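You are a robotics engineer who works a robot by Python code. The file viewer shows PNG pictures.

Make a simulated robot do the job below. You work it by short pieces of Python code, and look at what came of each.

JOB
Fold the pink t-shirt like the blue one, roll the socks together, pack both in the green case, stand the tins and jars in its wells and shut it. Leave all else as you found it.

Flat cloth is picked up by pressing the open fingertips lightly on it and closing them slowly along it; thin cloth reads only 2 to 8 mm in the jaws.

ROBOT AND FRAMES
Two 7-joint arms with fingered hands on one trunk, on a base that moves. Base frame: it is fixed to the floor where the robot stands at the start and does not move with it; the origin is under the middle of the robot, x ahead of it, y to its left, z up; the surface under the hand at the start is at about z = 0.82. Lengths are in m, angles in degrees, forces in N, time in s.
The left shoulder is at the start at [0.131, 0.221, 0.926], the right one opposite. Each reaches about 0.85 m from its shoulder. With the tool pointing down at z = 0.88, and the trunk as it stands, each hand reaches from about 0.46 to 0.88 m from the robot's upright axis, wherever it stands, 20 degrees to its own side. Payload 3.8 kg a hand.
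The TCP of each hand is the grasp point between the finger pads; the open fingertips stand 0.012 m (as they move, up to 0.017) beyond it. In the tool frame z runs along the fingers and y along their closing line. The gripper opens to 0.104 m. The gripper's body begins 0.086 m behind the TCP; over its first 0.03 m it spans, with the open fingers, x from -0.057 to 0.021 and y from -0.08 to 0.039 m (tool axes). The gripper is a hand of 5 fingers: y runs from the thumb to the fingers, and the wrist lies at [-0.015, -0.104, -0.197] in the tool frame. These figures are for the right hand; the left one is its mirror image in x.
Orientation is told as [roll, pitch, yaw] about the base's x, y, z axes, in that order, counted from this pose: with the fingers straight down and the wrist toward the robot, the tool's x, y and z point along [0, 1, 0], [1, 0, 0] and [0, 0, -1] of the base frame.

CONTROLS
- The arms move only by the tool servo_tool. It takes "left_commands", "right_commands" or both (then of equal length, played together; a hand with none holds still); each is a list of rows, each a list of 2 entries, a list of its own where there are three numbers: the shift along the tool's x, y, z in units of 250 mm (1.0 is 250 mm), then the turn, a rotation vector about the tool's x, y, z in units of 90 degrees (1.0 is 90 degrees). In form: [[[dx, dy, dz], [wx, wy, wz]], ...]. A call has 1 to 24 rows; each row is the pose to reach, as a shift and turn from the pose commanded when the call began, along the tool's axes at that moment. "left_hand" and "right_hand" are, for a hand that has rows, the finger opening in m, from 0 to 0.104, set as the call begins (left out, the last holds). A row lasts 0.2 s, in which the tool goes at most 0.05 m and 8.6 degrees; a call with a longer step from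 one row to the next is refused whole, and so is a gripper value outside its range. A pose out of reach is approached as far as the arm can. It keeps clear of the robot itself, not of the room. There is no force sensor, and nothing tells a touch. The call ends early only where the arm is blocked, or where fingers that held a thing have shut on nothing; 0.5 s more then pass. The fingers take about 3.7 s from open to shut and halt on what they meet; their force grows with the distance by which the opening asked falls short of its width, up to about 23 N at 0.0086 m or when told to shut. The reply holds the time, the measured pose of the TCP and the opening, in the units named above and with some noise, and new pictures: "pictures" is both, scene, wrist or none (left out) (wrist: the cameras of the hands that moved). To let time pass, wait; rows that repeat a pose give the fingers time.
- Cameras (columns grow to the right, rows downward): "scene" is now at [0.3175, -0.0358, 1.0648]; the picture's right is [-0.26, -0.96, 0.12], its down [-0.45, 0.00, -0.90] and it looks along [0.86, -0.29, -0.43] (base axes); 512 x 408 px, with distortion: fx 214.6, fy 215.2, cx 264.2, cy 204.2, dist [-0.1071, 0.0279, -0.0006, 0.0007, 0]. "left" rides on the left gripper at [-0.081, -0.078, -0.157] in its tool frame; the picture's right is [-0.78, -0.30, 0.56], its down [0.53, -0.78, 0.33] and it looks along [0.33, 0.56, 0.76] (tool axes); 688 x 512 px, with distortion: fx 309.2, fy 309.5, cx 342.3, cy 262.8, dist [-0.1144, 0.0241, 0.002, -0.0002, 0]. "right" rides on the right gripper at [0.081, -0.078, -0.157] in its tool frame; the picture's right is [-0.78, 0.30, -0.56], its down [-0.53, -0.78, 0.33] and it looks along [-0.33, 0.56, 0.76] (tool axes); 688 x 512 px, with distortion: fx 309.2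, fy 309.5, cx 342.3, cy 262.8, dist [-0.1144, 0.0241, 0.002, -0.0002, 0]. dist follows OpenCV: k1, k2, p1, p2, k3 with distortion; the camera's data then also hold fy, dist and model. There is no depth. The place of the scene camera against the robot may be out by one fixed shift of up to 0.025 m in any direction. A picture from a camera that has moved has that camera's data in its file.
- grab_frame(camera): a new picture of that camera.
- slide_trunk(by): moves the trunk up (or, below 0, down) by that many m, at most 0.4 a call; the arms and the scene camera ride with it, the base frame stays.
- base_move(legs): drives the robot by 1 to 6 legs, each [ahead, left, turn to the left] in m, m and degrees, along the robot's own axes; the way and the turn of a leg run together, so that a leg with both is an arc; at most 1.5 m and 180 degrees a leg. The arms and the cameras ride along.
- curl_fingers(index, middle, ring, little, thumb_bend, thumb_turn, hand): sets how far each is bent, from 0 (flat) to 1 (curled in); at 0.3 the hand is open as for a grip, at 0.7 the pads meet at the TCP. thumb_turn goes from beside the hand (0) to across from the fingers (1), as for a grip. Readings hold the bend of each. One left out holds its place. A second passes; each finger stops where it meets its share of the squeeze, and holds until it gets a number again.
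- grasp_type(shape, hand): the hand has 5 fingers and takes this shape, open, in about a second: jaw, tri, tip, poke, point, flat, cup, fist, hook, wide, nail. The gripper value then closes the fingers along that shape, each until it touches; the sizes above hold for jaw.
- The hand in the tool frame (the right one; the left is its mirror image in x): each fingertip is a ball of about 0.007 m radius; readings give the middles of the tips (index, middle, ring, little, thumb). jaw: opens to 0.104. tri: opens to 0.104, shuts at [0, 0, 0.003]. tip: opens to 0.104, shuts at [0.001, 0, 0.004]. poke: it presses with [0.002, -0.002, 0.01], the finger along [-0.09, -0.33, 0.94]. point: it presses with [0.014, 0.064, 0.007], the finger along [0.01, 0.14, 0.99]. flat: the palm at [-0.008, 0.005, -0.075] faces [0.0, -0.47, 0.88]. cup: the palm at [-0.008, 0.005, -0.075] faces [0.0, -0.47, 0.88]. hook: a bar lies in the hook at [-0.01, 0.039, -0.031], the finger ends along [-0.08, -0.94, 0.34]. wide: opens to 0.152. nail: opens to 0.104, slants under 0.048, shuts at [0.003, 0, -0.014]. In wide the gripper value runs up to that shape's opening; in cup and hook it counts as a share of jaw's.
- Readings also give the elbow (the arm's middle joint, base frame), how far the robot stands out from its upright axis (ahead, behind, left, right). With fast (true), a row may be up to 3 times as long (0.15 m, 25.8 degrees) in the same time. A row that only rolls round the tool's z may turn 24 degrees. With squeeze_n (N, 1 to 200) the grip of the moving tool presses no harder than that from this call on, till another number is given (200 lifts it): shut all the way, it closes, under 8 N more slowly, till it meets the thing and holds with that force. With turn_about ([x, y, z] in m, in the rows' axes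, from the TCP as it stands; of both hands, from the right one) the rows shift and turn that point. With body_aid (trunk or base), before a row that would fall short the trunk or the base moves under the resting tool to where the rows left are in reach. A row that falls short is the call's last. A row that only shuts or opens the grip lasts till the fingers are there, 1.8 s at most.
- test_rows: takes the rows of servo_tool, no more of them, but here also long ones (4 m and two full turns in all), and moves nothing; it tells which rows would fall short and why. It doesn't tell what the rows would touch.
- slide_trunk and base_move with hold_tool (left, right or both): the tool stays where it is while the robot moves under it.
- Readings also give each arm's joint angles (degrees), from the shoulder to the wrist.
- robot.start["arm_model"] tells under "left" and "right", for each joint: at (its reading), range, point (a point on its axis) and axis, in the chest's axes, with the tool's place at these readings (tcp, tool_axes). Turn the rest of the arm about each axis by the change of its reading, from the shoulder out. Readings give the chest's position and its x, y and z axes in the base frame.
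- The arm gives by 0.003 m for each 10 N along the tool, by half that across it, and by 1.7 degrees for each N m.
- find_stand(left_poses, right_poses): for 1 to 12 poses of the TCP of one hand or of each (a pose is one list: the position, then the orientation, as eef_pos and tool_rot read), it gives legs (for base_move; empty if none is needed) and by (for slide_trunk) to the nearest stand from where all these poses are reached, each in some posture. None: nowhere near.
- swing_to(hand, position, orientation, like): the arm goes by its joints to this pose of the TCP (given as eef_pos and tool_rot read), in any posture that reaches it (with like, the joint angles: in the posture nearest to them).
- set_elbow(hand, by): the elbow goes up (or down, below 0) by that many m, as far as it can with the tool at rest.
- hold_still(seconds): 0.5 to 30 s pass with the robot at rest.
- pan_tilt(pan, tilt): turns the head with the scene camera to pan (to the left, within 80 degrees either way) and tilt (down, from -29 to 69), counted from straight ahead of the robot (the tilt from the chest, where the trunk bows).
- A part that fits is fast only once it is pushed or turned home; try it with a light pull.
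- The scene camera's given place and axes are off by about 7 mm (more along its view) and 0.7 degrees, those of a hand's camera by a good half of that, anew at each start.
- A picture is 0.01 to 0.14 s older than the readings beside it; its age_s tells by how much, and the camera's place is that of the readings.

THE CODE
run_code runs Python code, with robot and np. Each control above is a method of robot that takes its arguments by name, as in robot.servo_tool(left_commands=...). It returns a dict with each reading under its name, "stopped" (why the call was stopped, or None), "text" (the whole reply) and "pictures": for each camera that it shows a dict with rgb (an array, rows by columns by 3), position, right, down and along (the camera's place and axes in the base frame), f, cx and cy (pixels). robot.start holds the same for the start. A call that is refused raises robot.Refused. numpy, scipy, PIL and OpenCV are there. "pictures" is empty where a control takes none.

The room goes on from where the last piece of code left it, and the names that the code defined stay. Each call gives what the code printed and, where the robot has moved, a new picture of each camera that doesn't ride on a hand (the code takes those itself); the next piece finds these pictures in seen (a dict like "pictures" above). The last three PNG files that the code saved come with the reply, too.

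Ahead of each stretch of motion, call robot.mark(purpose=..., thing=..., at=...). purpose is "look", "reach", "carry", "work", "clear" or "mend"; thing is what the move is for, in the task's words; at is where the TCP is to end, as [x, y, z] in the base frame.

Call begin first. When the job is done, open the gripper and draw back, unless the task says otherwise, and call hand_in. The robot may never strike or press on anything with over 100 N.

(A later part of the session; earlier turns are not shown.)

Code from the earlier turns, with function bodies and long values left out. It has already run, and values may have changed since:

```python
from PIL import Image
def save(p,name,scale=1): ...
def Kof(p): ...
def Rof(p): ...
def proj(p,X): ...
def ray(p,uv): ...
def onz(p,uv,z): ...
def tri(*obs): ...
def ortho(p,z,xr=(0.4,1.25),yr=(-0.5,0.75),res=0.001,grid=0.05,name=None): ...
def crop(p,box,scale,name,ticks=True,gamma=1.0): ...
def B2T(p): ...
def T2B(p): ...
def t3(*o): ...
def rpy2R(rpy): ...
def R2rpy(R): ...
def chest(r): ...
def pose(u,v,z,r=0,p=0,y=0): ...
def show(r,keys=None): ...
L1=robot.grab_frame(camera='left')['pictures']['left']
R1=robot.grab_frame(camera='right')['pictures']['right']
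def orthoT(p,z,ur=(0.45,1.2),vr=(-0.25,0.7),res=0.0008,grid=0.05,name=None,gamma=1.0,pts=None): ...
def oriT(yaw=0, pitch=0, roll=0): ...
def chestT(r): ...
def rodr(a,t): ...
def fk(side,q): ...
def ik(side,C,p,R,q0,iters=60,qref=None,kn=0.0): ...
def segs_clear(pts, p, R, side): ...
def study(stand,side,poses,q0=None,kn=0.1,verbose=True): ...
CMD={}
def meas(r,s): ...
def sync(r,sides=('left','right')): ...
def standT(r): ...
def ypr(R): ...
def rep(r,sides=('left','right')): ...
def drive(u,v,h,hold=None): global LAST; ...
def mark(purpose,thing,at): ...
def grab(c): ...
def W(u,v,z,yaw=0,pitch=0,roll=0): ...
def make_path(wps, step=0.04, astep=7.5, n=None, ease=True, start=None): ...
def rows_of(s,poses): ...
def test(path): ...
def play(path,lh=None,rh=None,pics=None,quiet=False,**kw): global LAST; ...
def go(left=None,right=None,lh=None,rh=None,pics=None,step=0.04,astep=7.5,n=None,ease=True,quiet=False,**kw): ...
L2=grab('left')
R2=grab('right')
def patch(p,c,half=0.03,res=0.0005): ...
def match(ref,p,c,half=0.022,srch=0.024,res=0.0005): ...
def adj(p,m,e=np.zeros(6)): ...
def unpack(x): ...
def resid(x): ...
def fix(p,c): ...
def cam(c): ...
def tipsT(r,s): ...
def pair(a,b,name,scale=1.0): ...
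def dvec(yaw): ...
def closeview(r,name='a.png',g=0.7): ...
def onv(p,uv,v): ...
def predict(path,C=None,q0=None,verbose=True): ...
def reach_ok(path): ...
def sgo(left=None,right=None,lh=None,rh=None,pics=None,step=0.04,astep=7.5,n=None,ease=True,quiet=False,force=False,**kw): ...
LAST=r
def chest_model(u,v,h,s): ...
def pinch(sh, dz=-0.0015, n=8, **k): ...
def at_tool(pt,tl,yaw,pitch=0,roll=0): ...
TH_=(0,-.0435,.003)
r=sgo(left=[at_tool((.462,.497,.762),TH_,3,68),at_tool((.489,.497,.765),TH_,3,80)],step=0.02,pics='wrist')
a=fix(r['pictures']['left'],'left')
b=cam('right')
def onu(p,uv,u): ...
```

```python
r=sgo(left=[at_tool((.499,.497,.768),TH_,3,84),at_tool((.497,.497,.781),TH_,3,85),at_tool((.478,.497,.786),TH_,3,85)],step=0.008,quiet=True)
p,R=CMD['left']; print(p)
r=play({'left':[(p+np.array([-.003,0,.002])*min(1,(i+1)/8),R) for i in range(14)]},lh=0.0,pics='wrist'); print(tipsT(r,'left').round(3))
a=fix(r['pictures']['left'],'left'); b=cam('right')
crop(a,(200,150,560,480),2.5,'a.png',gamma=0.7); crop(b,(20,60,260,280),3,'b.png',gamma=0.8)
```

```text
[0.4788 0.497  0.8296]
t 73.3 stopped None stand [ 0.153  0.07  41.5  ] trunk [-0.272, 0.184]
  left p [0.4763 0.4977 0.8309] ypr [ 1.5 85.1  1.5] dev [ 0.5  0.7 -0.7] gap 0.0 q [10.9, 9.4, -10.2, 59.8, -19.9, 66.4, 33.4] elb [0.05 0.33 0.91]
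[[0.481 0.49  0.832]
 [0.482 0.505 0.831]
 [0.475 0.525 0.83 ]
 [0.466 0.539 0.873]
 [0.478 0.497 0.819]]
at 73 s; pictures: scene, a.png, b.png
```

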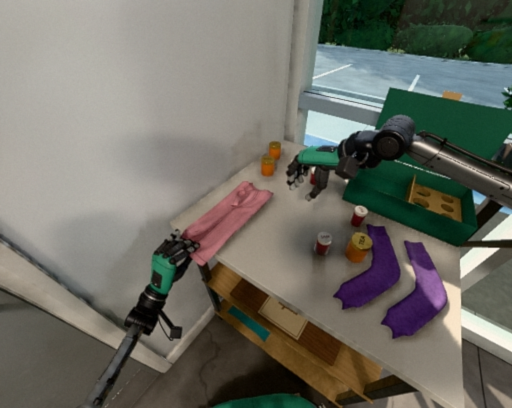

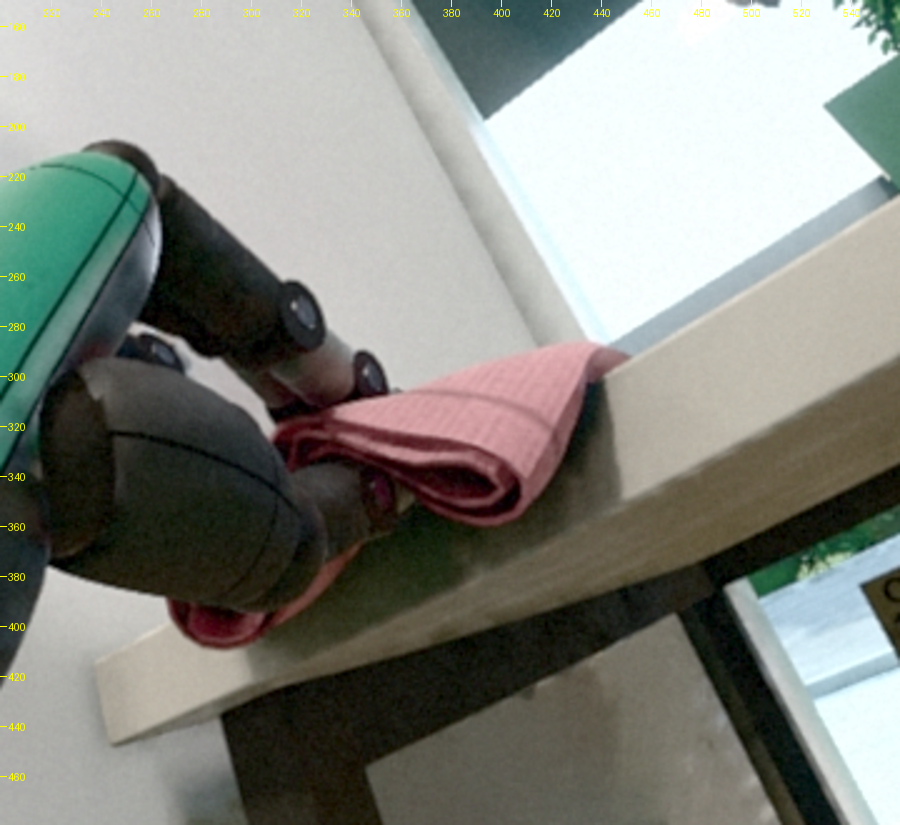

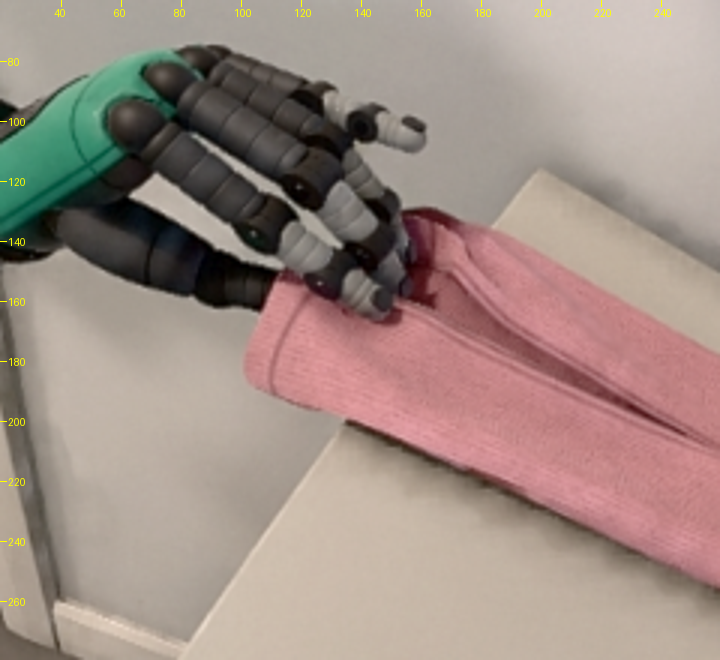

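```python
mark('work','pink t-shirt',(.54,.50,.975))
full=make_path({'left':[W(.458,.499,.90,1,68),W(.457,.501,.993,0,45),W(.54,.50,.972,-2,25),W(.60,.498,.91,-3,12),W(.615,.497,.852,-3,8)]},step=0.028)
predict(full); print(reach_ok(full))
r=sgo(left=[W(.458,.499,.90,1,68),W(.457,.501,.993,0,45),W(.53,.50,.975,-2,27)],step=0.028,pics='wrist')
a=fix(r['pictures']['left'],'left'); b=cam('right')
pair(a,b,'a.png')
kw=dict(ur=(.42,.80),vr=(.36,.66),res=0.0006)
Image.fromarray(np.hstack([orthoT(a,0.83,**kw),orthoT(b,0.83,**kw)])).save('c.png')
```

```text
left 16 rows; err 0.000 mg 0 min clr wall,counter,table [0.05 0.57 0.09] end q [ 108.    9. -147.   68.   10.    7.  116.] elb [0.23 0.47 1.24]
True
left 11 rows; err 0.000 mg 23 min clr wall,counter,table [0.05 0.62 0.09] end q [ 109.   51. -122.  106.   27.   -8.   69.] elb [0.04 0.55 1.23]
t 76.2 stopped None stand [ 0.153  0.07  41.5  ] trunk [-0.272, 0.184]
  left p [0.5307 0.5007 0.9742] ypr [-1.8 26.9  0.2] dev [ 0.7  0.7 -0.8] gap 0.0 q [99.8, 53.4, -111.1, 105.9, 44.9, -12.0, 46.2] elb [0.04 0.55 1.2 ]
at 77 s; pictures: scene, a.png, c.png
```

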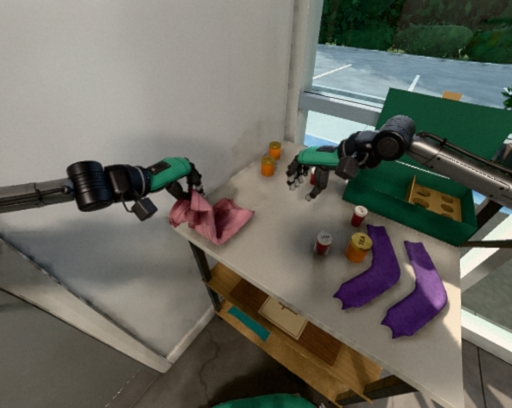

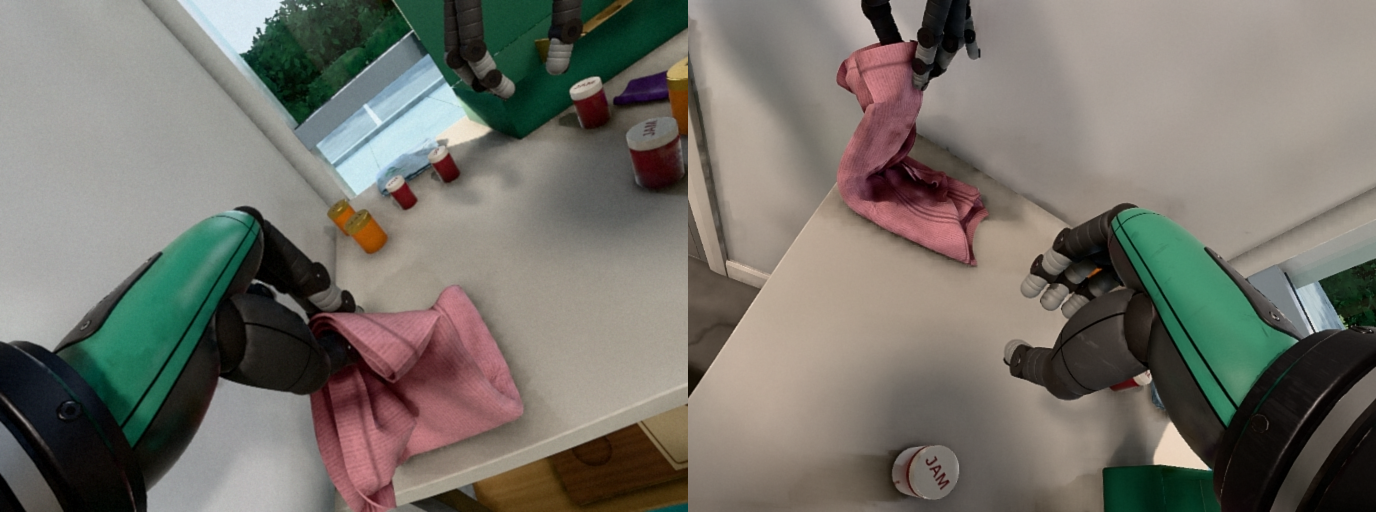

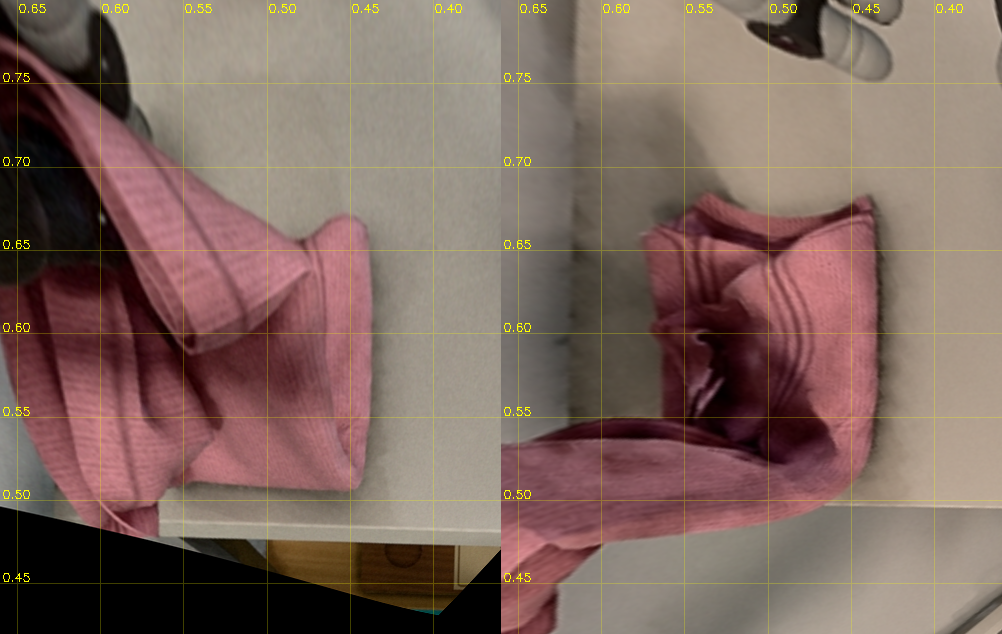

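```python
mark('work','pink t-shirt',(.645,.50,.853))
r=sgo(left=[W(.597,.501,.93,0,14),W(.636,.502,.88,0,5),W(.646,.502,.853,0,2)],step=0.022,pics='wrist')
a=fix(r['pictures']['left'],'left'); b=cam('right')
pair(a,b,'a.png')
Image.fromarray(np.hstack([orthoT(a,0.838,**kw),orthoT(b,0.838,**kw)])).save('c.png')
crop(b,(100,100,340,300),4,'b.png',gamma=0.8)
```

```text
left 9 rows; err 0.000 mg 14 min clr wall,counter,table [0.05 0.56 0.1 ] end q [  93.   10. -118.   51.  112.  -27.   -7.] elb [0.23 0.47 1.17]
t 78.8 stopped None stand [ 0.153  0.07  41.5  ] trunk [-0.272, 0.184]
  left p [0.6464 0.5016 0.8524] ypr [ 0.3  2.  -0.1] dev [ 0.4 -0.4 -0.6] gap 0.0 q [90.5, 11.5, -113.0, 51.5, 105.3, -29.5, -5.0] elb [0.23 0.47 1.16]
at 79 s; pictures: scene, a.png, c.png, b.png
```

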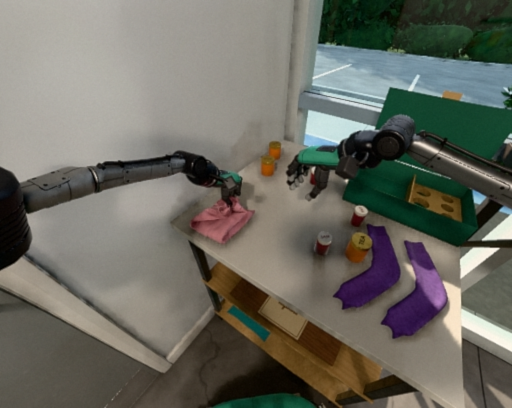

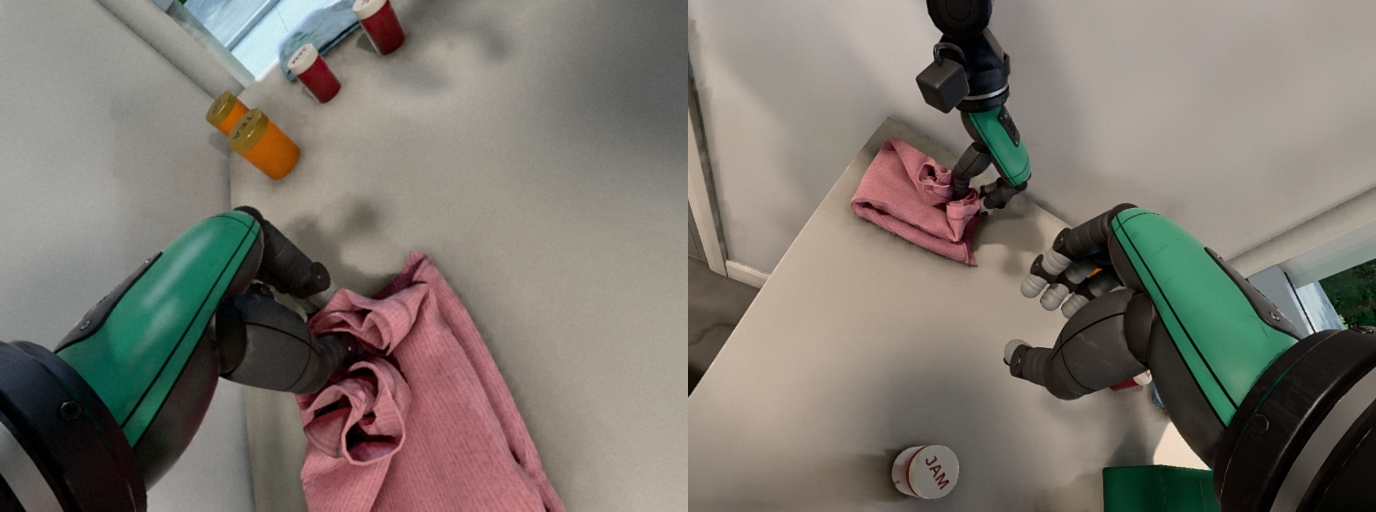

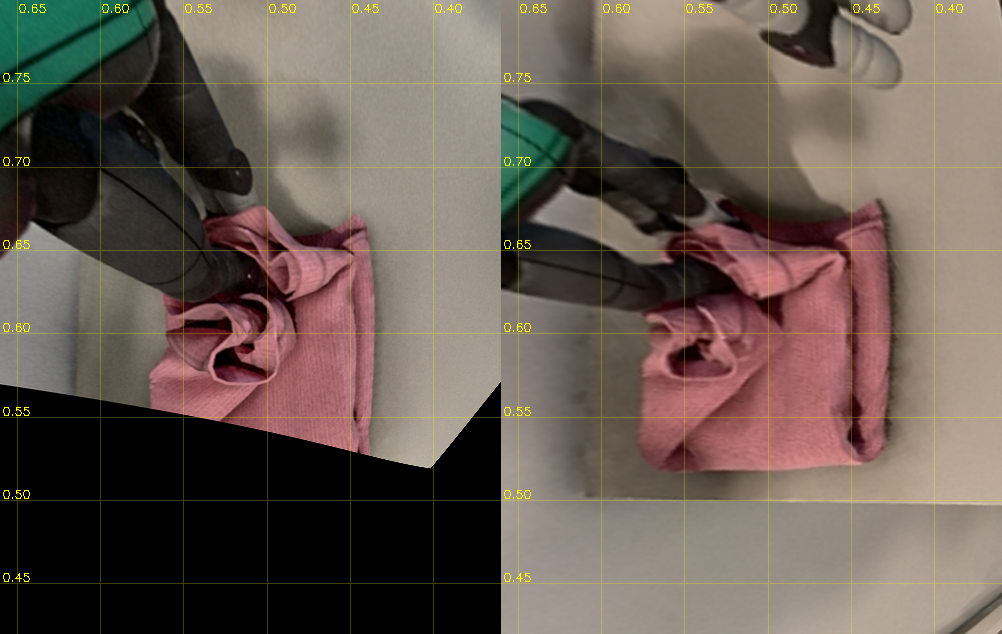

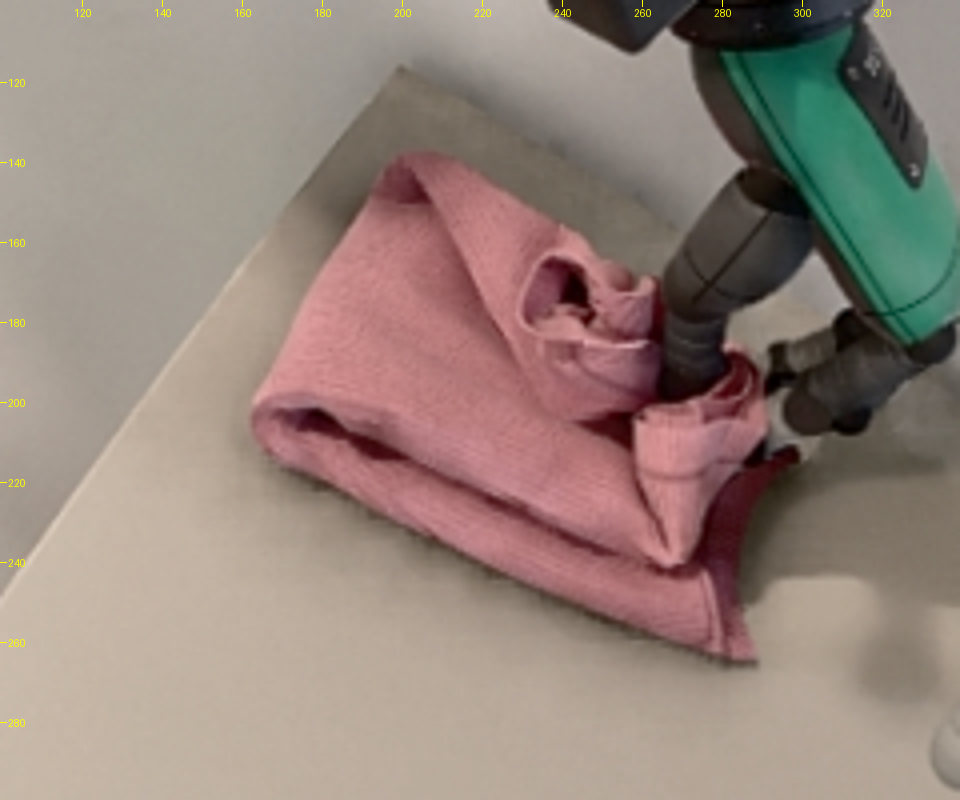

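```python
mark('clear','pink t-shirt',(.62,.46,.96))
r=sgo(left=[W(.665,.502,.854,2,5),W(.70,.502,.857,5,13)],lh=0.03,n=8,ease=False,quiet=True)
r=sgo(left=[W(.712,.50,.885,8,16),W(.64,.47,.96,15,12)],step=0.03,pics='wrist')
a=fix(r['pictures']['left'],'left'); b=cam('right')
save(a,'a.png',1.3)
crop(b,(100,100,340,300),4,'b.png',gamma=0.8)
```

```text
left 6 rows; err 0.000 mg 14 min clr wall,counter,table [0.1 0.5 0.1] end q [ 116.   14. -132.   82.   64.  -24.   71.] elb [0.21 0.48 1.28]
t 83.2 stopped None stand [ 0.153  0.07  41.5  ] trunk [-0.272, 0.184]
  left p [0.6406 0.4713 0.9598] ypr [15.2 12.5  0. ] dev [ 0.6  1.3 -0.2] gap 0.0292 q [104.4, 21.6, -113.9, 82.4, 57.8, -34.0, 59.9] elb [0.19 0.5  1.23]
at 83 s; pictures: scene, a.png, b.png
```

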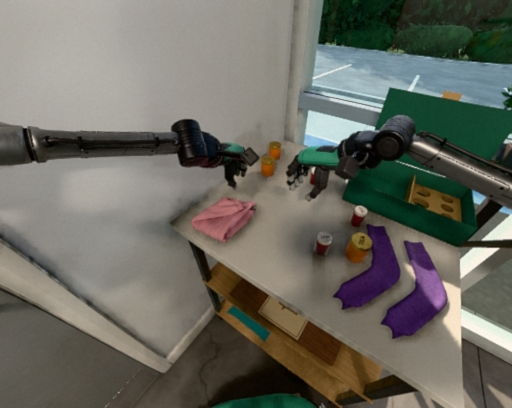

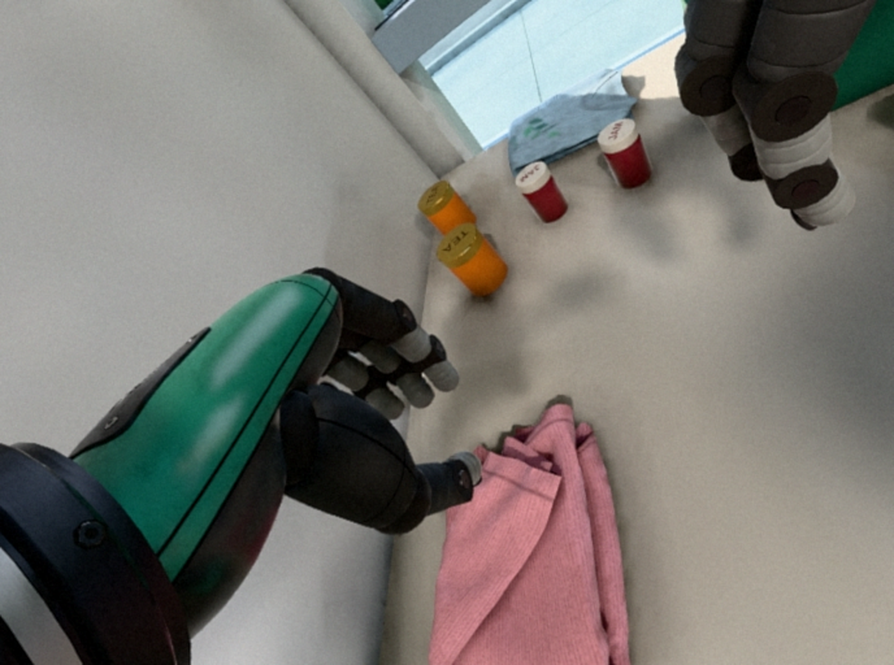

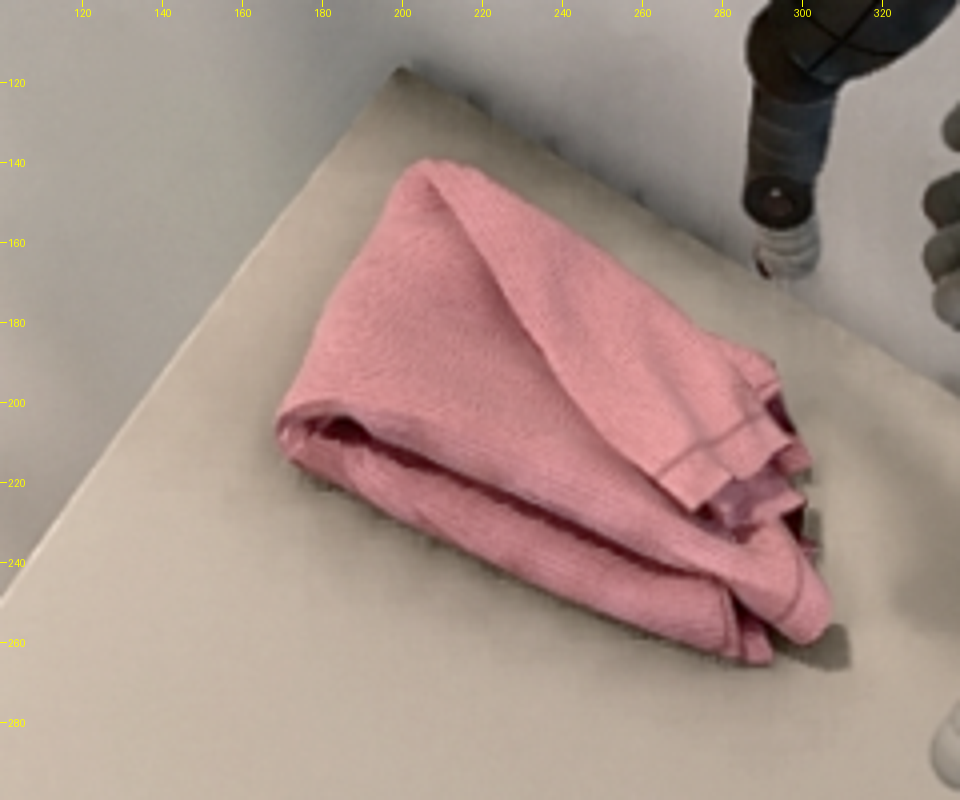

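```python
kw=dict(ur=(.48,.74),vr=(.40,.64),res=0.0004,grid=0.02)
Image.fromarray(np.hstack([orthoT(a,0.84,**kw),orthoT(b,0.84,**kw)])).save('a.png')
kb=dict(ur=(.98,1.22),vr=(.28,.54),res=0.0006,grid=0.02)
Image.fromarray(np.hstack([orthoT(fix(R1,'right'),0.835,**kb),orthoT(fix(L2,'left'),0.835,**kb),orthoT(fix(L1,'left'),0.835,**kb)])).save('b.png')
crop(a,(320,280,520,512),4,'c.png',gamma=0.9)
```

```text
at 83 s; pictures: a.png, b.png, c.png
```

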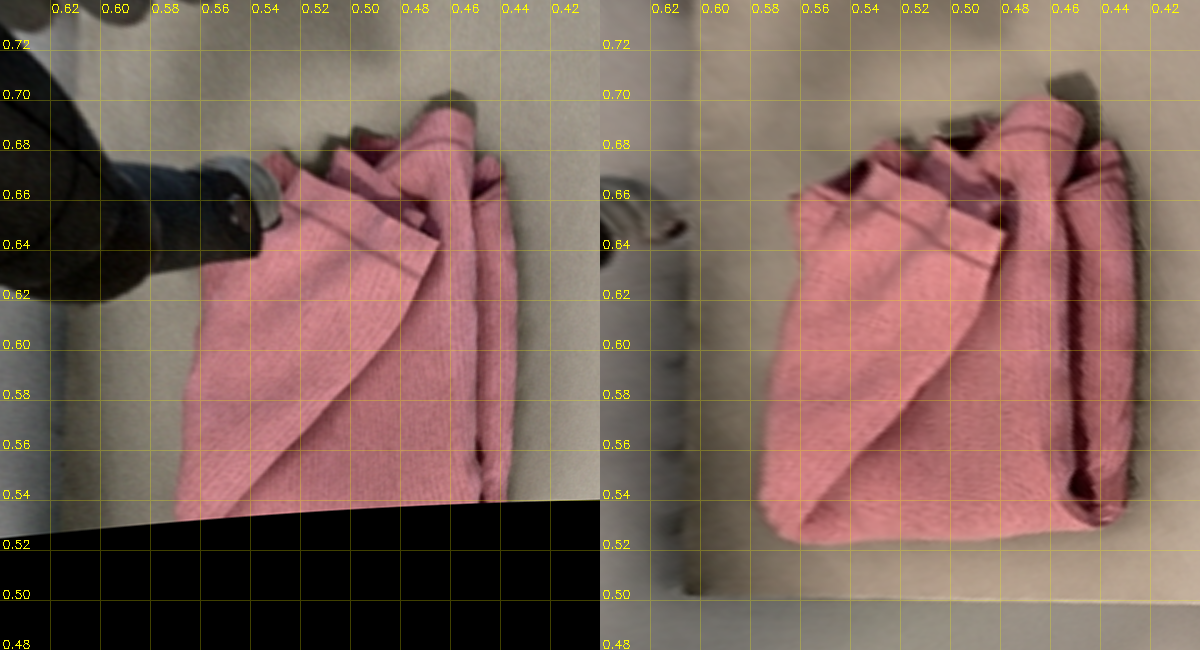

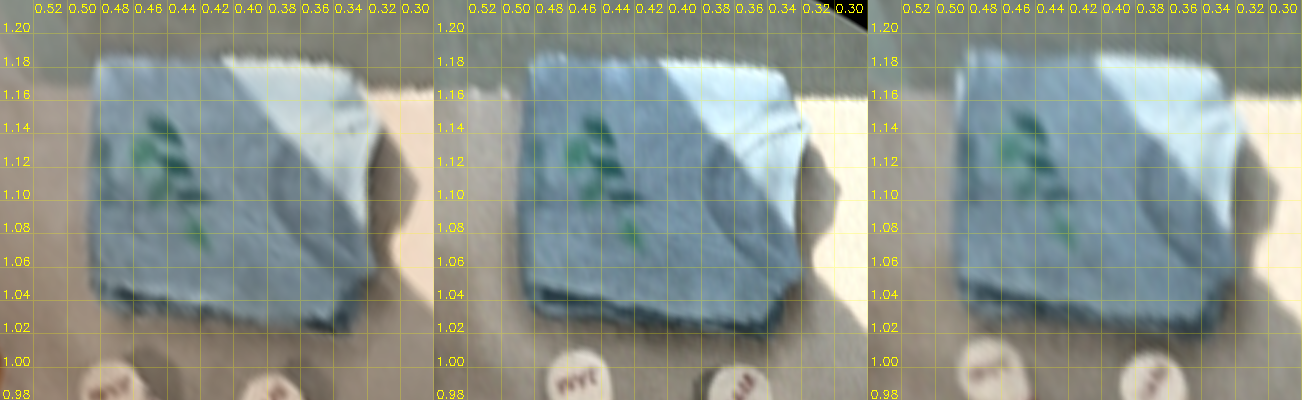

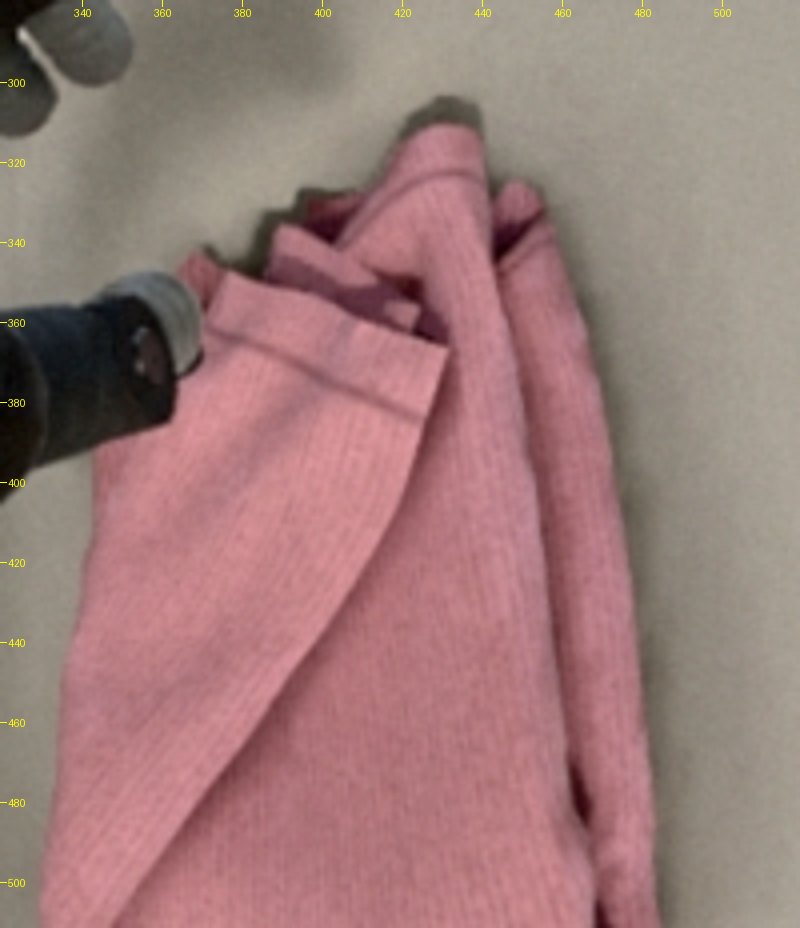

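```python
R2f=fix(R2,'right'); R1f=fix(R1,'right'); L1f=fix(L1,'left')
ks=dict(ur=(.48,.92),vr=(-.15,.27),res=0.0007,grid=0.02)
Image.fromarray(np.hstack([orthoT(R1f,0.826,**ks),orthoT(L1f,0.826,**ks)])).save('a.png')
LP=[((.57,.0,.83),(-35,0)),((.57,.11,.9),(-35,0)),((.57,.11,.83),(-35,0))]
RP=[((.825,-.015,.83),(15,0)),((.825,.1,.9),(15,0)),((.825,.1,.83),(15,0)),((.55,.12,.835),(-26,40)),((.58,.105,.86),(-26,0)),((.61,.09,.85),(-26,-50)),((.68,.05,.85),(-10,-40))]
for stand in [(0.16,0.17,0,0.23),(0.15,0.20,-8,0.23),(0.16,0.14,10,0.23)]:
    print(stand); study(stand,'left',LP,q0=[70,40,-60,100,50,-70,50],kn=0.02); study(stand,'right',RP,q0=[60,50,-60,100,60,-60,30],kn=0.02)
```

```text
(0.16, 0.17, 0, 0.23)
l (0.57, 0.0, 0.83) (-35, 0) err 0.000 mg 27 lat 0.22 clr [0.2  0.17 0.08] [ 48.   5. -74.  93.  18. -73.  44.] elb [0.4  0.39 0.99]
l (0.57, 0.11, 0.9) (-35, 0) err 0.000 mg 27 lat 0.30 clr [0.12 0.26 0.14] [ 43.  21. -59. 116.  25. -83.  34.] elb [0.38 0.47 0.99]
l (0.57, 0.11, 0.83) (-35, 0) err 0.000 mg 33 lat 0.30 clr [0.13 0.26 0.08] [ 34.  20. -59. 110.  18. -74.  30.] elb [0.34 0.47 0.96]
r (0.825, -0.015, 0.83) (15, 0) err 0.000 mg 49 lat 0.33 clr [0.58 0.03 0.08] [ 56.  27. -49.  62.  45. -54.  10.] elb [ 0.42 -0.16  1.04]
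r (0.825, 0.1, 0.9) (15, 0) err 0.000 mg 35 lat 0.27 clr [0.46 0.11 0.15] [ 60.  13. -44.  65.  31. -67.  18.] elb [ 0.44 -0.1   1.05]
r (0.825, 0.1, 0.83) (15, 0) err 0.000 mg 31 lat 0.25 clr [0.46 0.12 0.08] [ 54.   9. -40.  58.  26. -59.  14.] elb [ 0.43 -0.08  1.02]
r (0.55, 0.12, 0.835) (-26, 40) err 0.000 mg 22 lat 0.27 clr [0.35 0.34 0.04] [  7.  15. -64. 109. -69. -93.  84.] elb [ 0.22 -0.1   0.91]
r (0.58, 0.105, 0.86) (-26, 0) err 0.000 mg 11 lat 0.23 clr [0.4  0.25 0.11] [  13.    5.  -38.  118.  -25. -103.   55.] elb [ 0.26 -0.06  0.91]
r (0.61, 0.09, 0.85) (-26, -50) err 0.000 mg 0 lat 0.27 clr [0.49 0.13 0.08] [  42.   12.  -30.   80.   39. -115.   58.] elb [ 0.39 -0.1   0.98]
r (0.68, 0.05, 0.85) (-10, -40) err 0.000 mg 9 lat 0.27 clr [0.5  0.1  0.09] [  52.   12.  -34.   67.   34. -105.   36.] elb [ 0.42 -0.1   1.02]
(0.15, 0.2, -8, 0.23)
l (0.57, 0.0, 0.83) (-35, 0) err 0.000 mg 29 lat 0.23 clr [0.18 0.17 0.08] [ 49.   7. -71.  92.  17. -74.  48.] elb [0.42 0.39 0.99]
l (0.57, 0.11, 0.9) (-35, 0) err 0.000 mg 27 lat 0.31 clr [0.11 0.26 0.13] [ 42.  23. -57. 117.  23. -85.  39.] elb [0.41 0.48 0.99]
l (0.57, 0.11, 0.83) (-35, 0) err 0.000 mg 33 lat 0.31 clr [0.12 0.26 0.08] [ 33.  22. -56. 111.  15. -76.  35.] elb [0.37 0.48 0.96]
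r (0.825, -0.015, 0.83) (15, 0) err 0.000 mg 35 lat 0.26 clr [0.58 0.04 0.08] [ 64.  12. -49.  41.  49. -50.  -5.] elb [ 0.4  -0.1   1.07]
r (0.825, 0.1, 0.9) (15, 0) err 0.000 mg 25 lat 0.21 clr [0.46 0.14 0.15] [ 66.   2. -45.  48.  34. -61.   9.] elb [ 0.42 -0.05  1.08]
r (0.825, 0.1, 0.83) (15, 0) err 0.000 mg 20 lat 0.19 clr [0.46 0.14 0.08] [ 62.  -3. -41.  38.  30. -52.   4.] elb [ 0.41 -0.03  1.06]
r (0.55, 0.12, 0.835) (-26, 40) err 0.000 mg 31 lat 0.27 clr [0.35 0.34 0.04] [  7.  14. -62. 109. -68. -84.  82.] elb [ 0.17 -0.07  0.91]
r (0.58, 0.105, 0.86) (-26, 0) err 0.000 mg 16 lat 0.22 clr [0.4  0.25 0.11] [ 17.   3. -39. 113. -22. -99.  50.] elb [ 0.23 -0.03  0.92]
r (0.61, 0.09, 0.85) (-26, -50) err 0.000 mg 0 lat 0.21 clr [0.49 0.14 0.08] [  47.    1.  -27.   67.   29. -114.   46.] elb [ 0.37 -0.05  1.  ]
r (0.68, 0.05, 0.85) (-10, -40) err 0.000 mg 14 lat 0.21 clr [0.5  0.12 0.09] [  59.    1.  -33.   50.   28. -101.   26.] elb [ 0.4  -0.05  1.05]
(0.16, 0.14, 10, 0.23)
l (0.57, 0.0, 0.83) (-35, 0) err 0.000 mg 23 lat 0.19 clr [0.22 0.17 0.08] [ 49.   0. -76.  91.  21. -70.  37.] elb [0.36 0.37 0.99]
l (0.57, 0.11, 0.9) (-35, 0) err 0.000 mg 32 lat 0.28 clr [0.14 0.26 0.15] [ 46.  16. -62. 112.  29. -80.  27.] elb [0.34 0.45 0.99]
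l (0.57, 0.11, 0.83) (-35, 0) err 0.000 mg 37 lat 0.27 clr [0.15 0.26 0.08] [ 37.  16. -62. 106.  22. -72.  23.] elb [0.31 0.44 0.96]
r (0.825, -0.015, 0.83) (15, 0) err 0.000 mg 59 lat 0.39 clr [0.58 0.02 0.08] [ 49.  40. -46.  76.  43. -55.  21.] elb [ 0.44 -0.21  1.04]
r (0.825, 0.1, 0.9) (15, 0) err 0.000 mg 44 lat 0.32 clr [0.46 0.09 0.15] [ 54.  24. -40.  77.  30. -71.  26.] elb [ 0.47 -0.13  1.03]
r (0.825, 0.1, 0.83) (15, 0) err 0.000 mg 42 lat 0.30 clr [0.46 0.1  0.08] [ 47.  19. -37.  70.  24. -63.  22.] elb [ 0.45 -0.12  1.01]
r (0.55, 0.12, 0.835) (-26, 40) err 0.000 mg 13 lat 0.27 clr [0.35 0.34 0.04] [   7.   15.  -62.  109.  -69. -101.   86.] elb [ 0.26 -0.12  0.91]
r (0.58, 0.105, 0.86) (-26, 0) err 0.000 mg 7 lat 0.24 clr [0.4  0.25 0.11] [  11.    8.  -35.  122.  -26. -107.   60.] elb [ 0.29 -0.09  0.91]
r (0.61, 0.09, 0.85) (-26, -50) err 0.000 mg 0 lat 0.31 clr [0.49 0.11 0.08] [  36.   20.  -26.   90.   44. -115.   66.] elb [ 0.41 -0.13  0.97]
r (0.68, 0.05, 0.85) (-10, -40) err 0.000 mg 7 lat 0.32 clr [0.5  0.08 0.09] [  45.   22.  -29.   78.   38. -108.   43.] elb [ 0.44 -0.13  1.  ]
at 83 s; pictures: a.png
```

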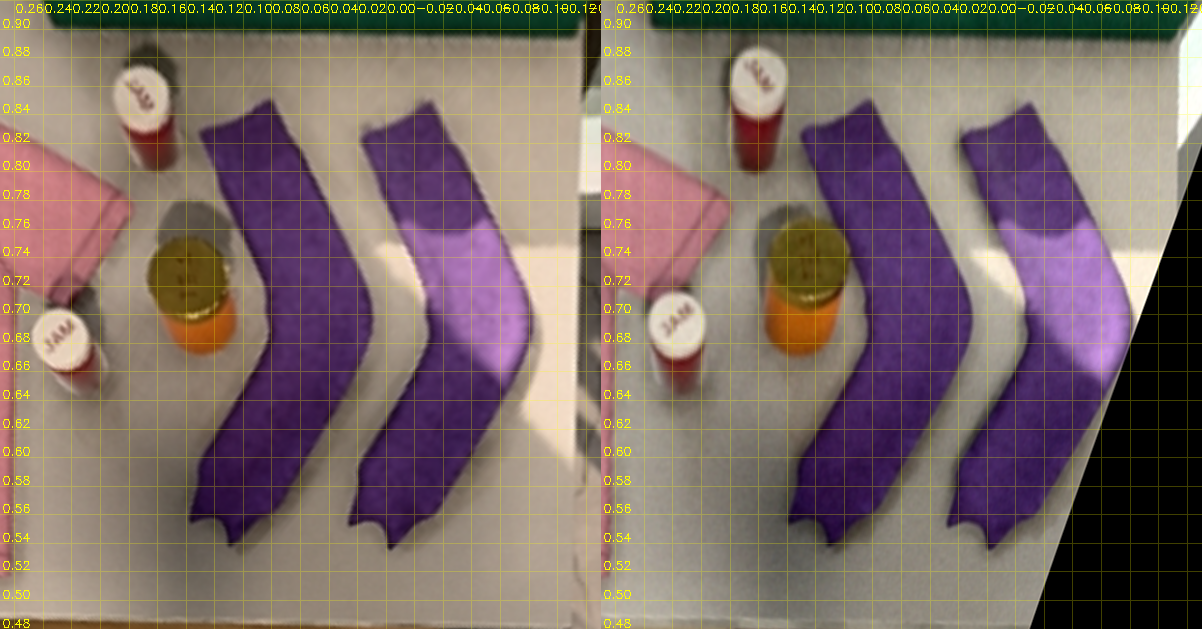

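```python
mark('reach','socks',(.69,.02,.99))
r=drive(0.155,0.18,-3)
a=cam('left'); b=cam('right'); s=fix(r['pictures']['scene'],'scene')
def spheres(side,p,R,pts):
    sg=1 if side=='right' else -1; sp=[]
    for a_,b_,rad in [(pts[1],pts[3],0.055),(pts[3],pts[5],0.042)]:
        for t in np.linspace(0,1,7): sp.append((a_+(b_-a_)*t,rad))
    for c,rad in [((-.015*sg,-.104,-.197),.05),((-.015*sg,-.065,-.145),.042),((-.015*sg,-.015,-.09),.045),((-.015*sg,.02,-.04),.04),((0,-.035,-.04),.02),((0,0,0),.02),((.081*sg,-.085,-.165),.03),((.04*sg,-.085,-.165),.015)]:
        sp.append((p+R@np.array(c),rad))
    return np.array([x[0] for x in sp]),np.array([x[1] for x in sp])
def mutual(path):
    C=chestT(LAST); n=len(next(iter(path.values()))); q={s:np.array(LAST[s+'_joint angles']) for s in CMD}; out=[]
    for i in range(n):
        Sp={}
        for s in CMD:
            p,R=path[s][i] if s in path else CMD[s]
            q[s],e,pts=ik(s,C,p,R,q[s]); Sp[s]=spheres(s,p,R,pts)
        D=np.linalg.norm(Sp['left'][0][:,None]-Sp['right'][0][None],axis=2)-Sp['left'][1][:,None]-Sp['right'][1][None]
        out.append(D.min())
    return np.round(out,2)
path=make_path({'left':[W(.68,.21,.96,-33,6),W(.575,.16,.94,-38,0),W(.565,.06,.92,-40,0),W(.571,.002,.89,-40,0)],'right':[W(.73,-.0,.99,28,7),W(.80,-.01,.97,12,3),W(.82,-.012,.93,5,0),W(.822,-.012,.89,5,0)]},step=0.035)
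predict(path); print(mutual(path),reach_ok(path))
pair(a,b,'a.png')
```

```text
leg [  0.039   0.106 -44.5  ]
t 85.7 stopped None stand [ 0.155  0.174 -2.8  ] trunk [-0.272, 0.184]
  left p [0.7858 0.1244 0.9591] ypr [-29.1  12.3  -0. ] dev [0. 0. 0.] gap 0.0292 q [104.4, 21.6, -114.0, 82.4, 58.1, -34.0, 59.5] elb [0.49 0.46 1.23]
  right p [ 0.6816 -0.0131  0.9885] ypr [36. 10.  0.] dev [0. 0. 0.] gap 0.0285 q [64.1, 61.5, -59.0, 110.1, 72.8, -51.0, 6.6] elb [ 0.32 -0.3   1.13]
left 14 rows; err 0.000 mg 19 min clr wall,counter,table [0.03 0.17 0.14] end q [ 100.    6. -113.   99.   53.  -51.   75.] elb [0.49 0.38 1.21]
right 14 rows; err 0.000 mg 34 min clr wall,counter,table [0.56 0.05 0.13] end q [ 71.  29. -67.  67.  49. -57.  31.] elb [ 0.42 -0.18  1.1 ]
[0.1  0.11 0.12 0.12 0.13 0.14 0.13 0.13 0.12 0.12 0.11 0.11 0.08 0.07] True
at 86 s; pictures: scene, a.png
```

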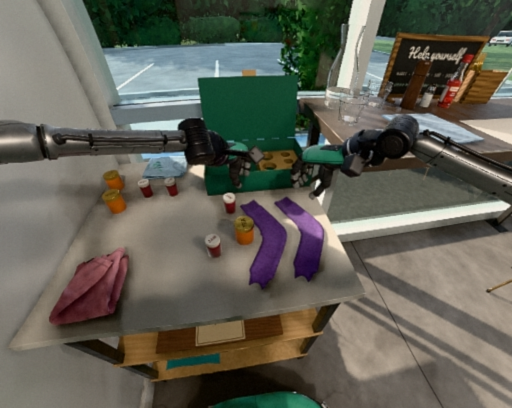

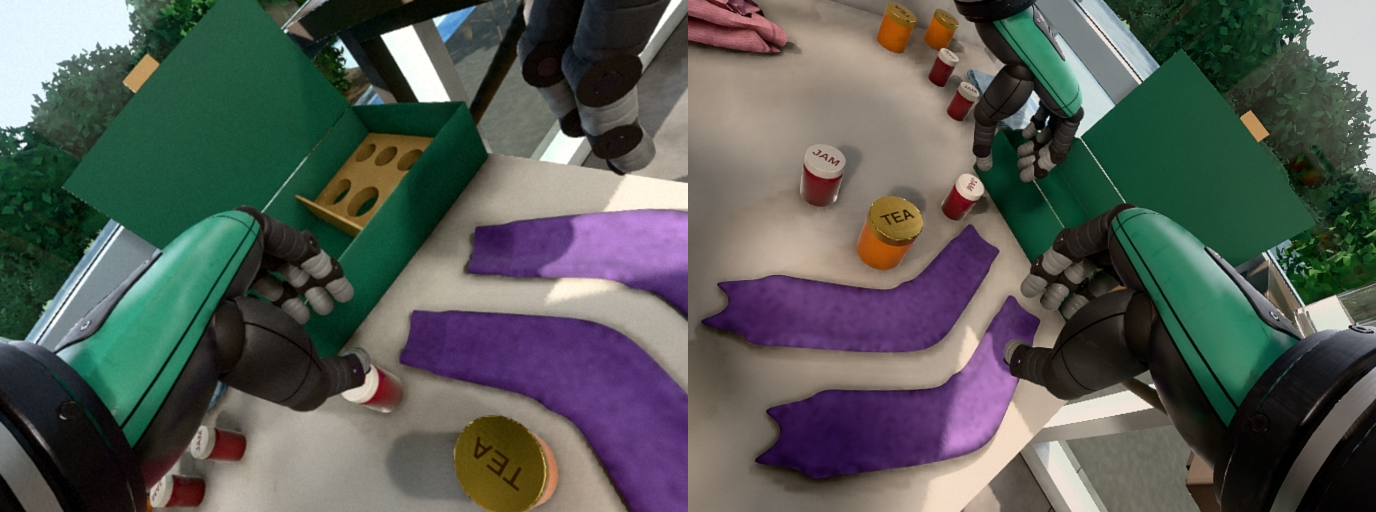

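```python
Lw1,Rw1,Sw1=a,b,s
ks=dict(ur=(.48,.92),vr=(-.15,.27),res=0.0007,grid=0.02)
Image.fromarray(np.hstack([orthoT(a,0.827,**ks),orthoT(b,0.827,**ks)])).save('a.png')
r=robot.set_elbow(hand='left',by=-0.18); LAST=r; rep(r,['left'])
predict(path); print(mutual(path))
```

```text
t 87.7 stopped None stand [ 0.155  0.174 -2.7  ] trunk [-0.272, 0.184]
  left p [0.7864 0.1258 0.9586] ypr [-29.   12.5  -0.2] dev [ 0.6  1.4 -0.5] gap 0.0292 q [60.1, 16.3, -52.1, 82.5, 32.5, -61.5, 24.1] elb [0.45 0.44 1.05]
left 14 rows; err 0.000 mg 19 min clr wall,counter,table [0.05 0.17 0.14] end q [ 52.   6. -68.  99.  25. -79.  38.] elb [0.42 0.39 1.  ]
right 14 rows; err 0.000 mg 34 min clr wall,counter,table [0.56 0.05 0.13] end q [ 71.  30. -67.  67.  49. -57.  31.] elb [ 0.42 -0.18  1.1 ]
[0.1  0.11 0.12 0.12 0.13 0.14 0.13 0.13 0.12 0.12 0.11 0.11 0.08 0.07]
at 88 s; pictures: scene, a.png
```

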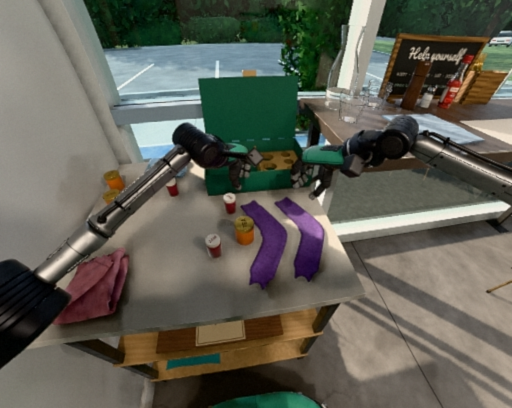

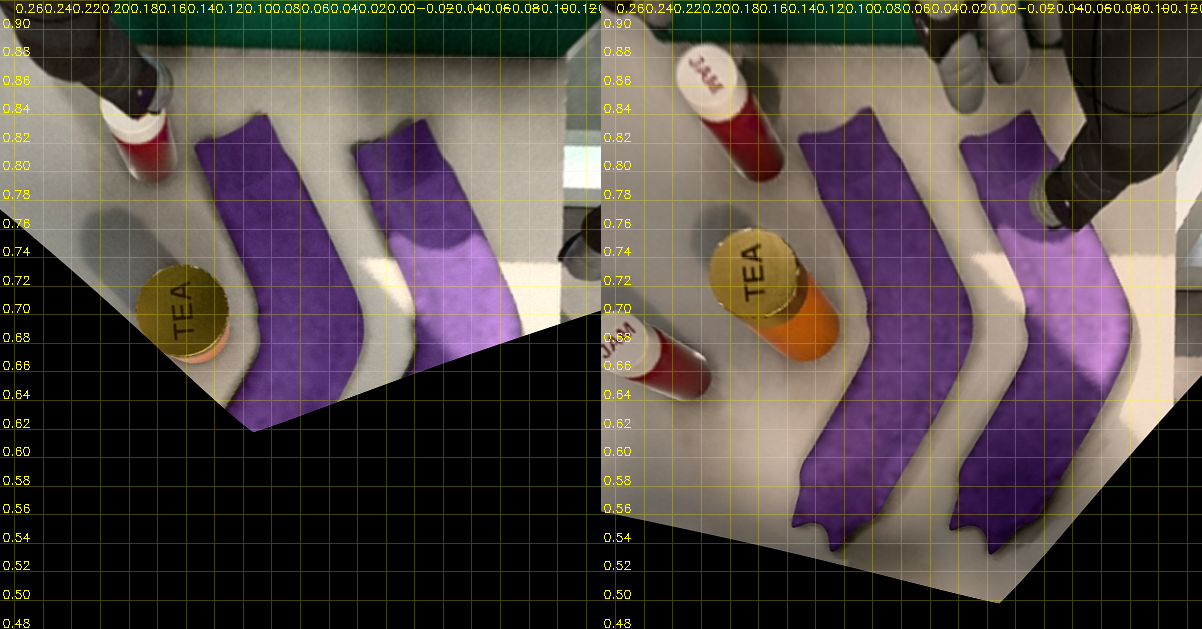

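```python
mark('reach','socks',(.808,-.016,.834))
Lw=[W(.68,.165,.96,-33,6),W(.575,.11,.94,-36,0),W(.565,.03,.90,-34,0),W(.571,-.004,.865,-30,0),W(.571,-.004,.834,-30,0)]
Rw=[W(.73,-.012,.99,28,7),W(.795,-.014,.96,14,3),W(.808,-.016,.905,10,0),W(.808,-.016,.865,10,0),W(.808,-.016,.834,10,0)]
path=make_path({'left':Lw,'right':Rw},step=0.035); print(mutual(path))
r=sgo(left=Lw,right=Rw,lh=0.022,rh=0.022,step=0.033,pics='wrist')
a,b=closeview(r)
```

```text
[0.1  0.09 0.09 0.09 0.11 0.1  0.09 0.09 0.09 0.09 0.07 0.06 0.06]
left 14 rows; err 0.000 mg 25 min clr wall,counter,table [0.09 0.16 0.08] end q [ 48.   4. -72.  93.  14. -77.  49.] elb [0.41 0.38 0.99]
right 14 rows; err 0.000 mg 34 min clr wall,counter,table [0.57 0.03 0.08] end q [ 66.  31. -69.  66.  50. -50.  25.] elb [ 0.41 -0.18  1.08]
t 90.9 stopped None stand [ 0.155  0.174 -2.7  ] trunk [-0.272, 0.184]
  left p [ 0.5709 -0.0033  0.8348] ypr [-30.3   0.1   0. ] dev [-0.1  0.7  0.8] gap 0.0211 q [47.7, 4.1, -72.1, 93.4, 14.5, -76.7, 49.1] elb [0.41 0.38 0.99]
  right p [ 0.8079 -0.0152  0.8337] ypr [10.2  0.1 -0.1] dev [-0.1  0.8 -0.3] gap 0.0218 q [65.2, 30.5, -68.0, 66.0, 49.7, -50.0, 24.8] elb [ 0.41 -0.18  1.07]
at 91 s; pictures: scene, a.png
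```

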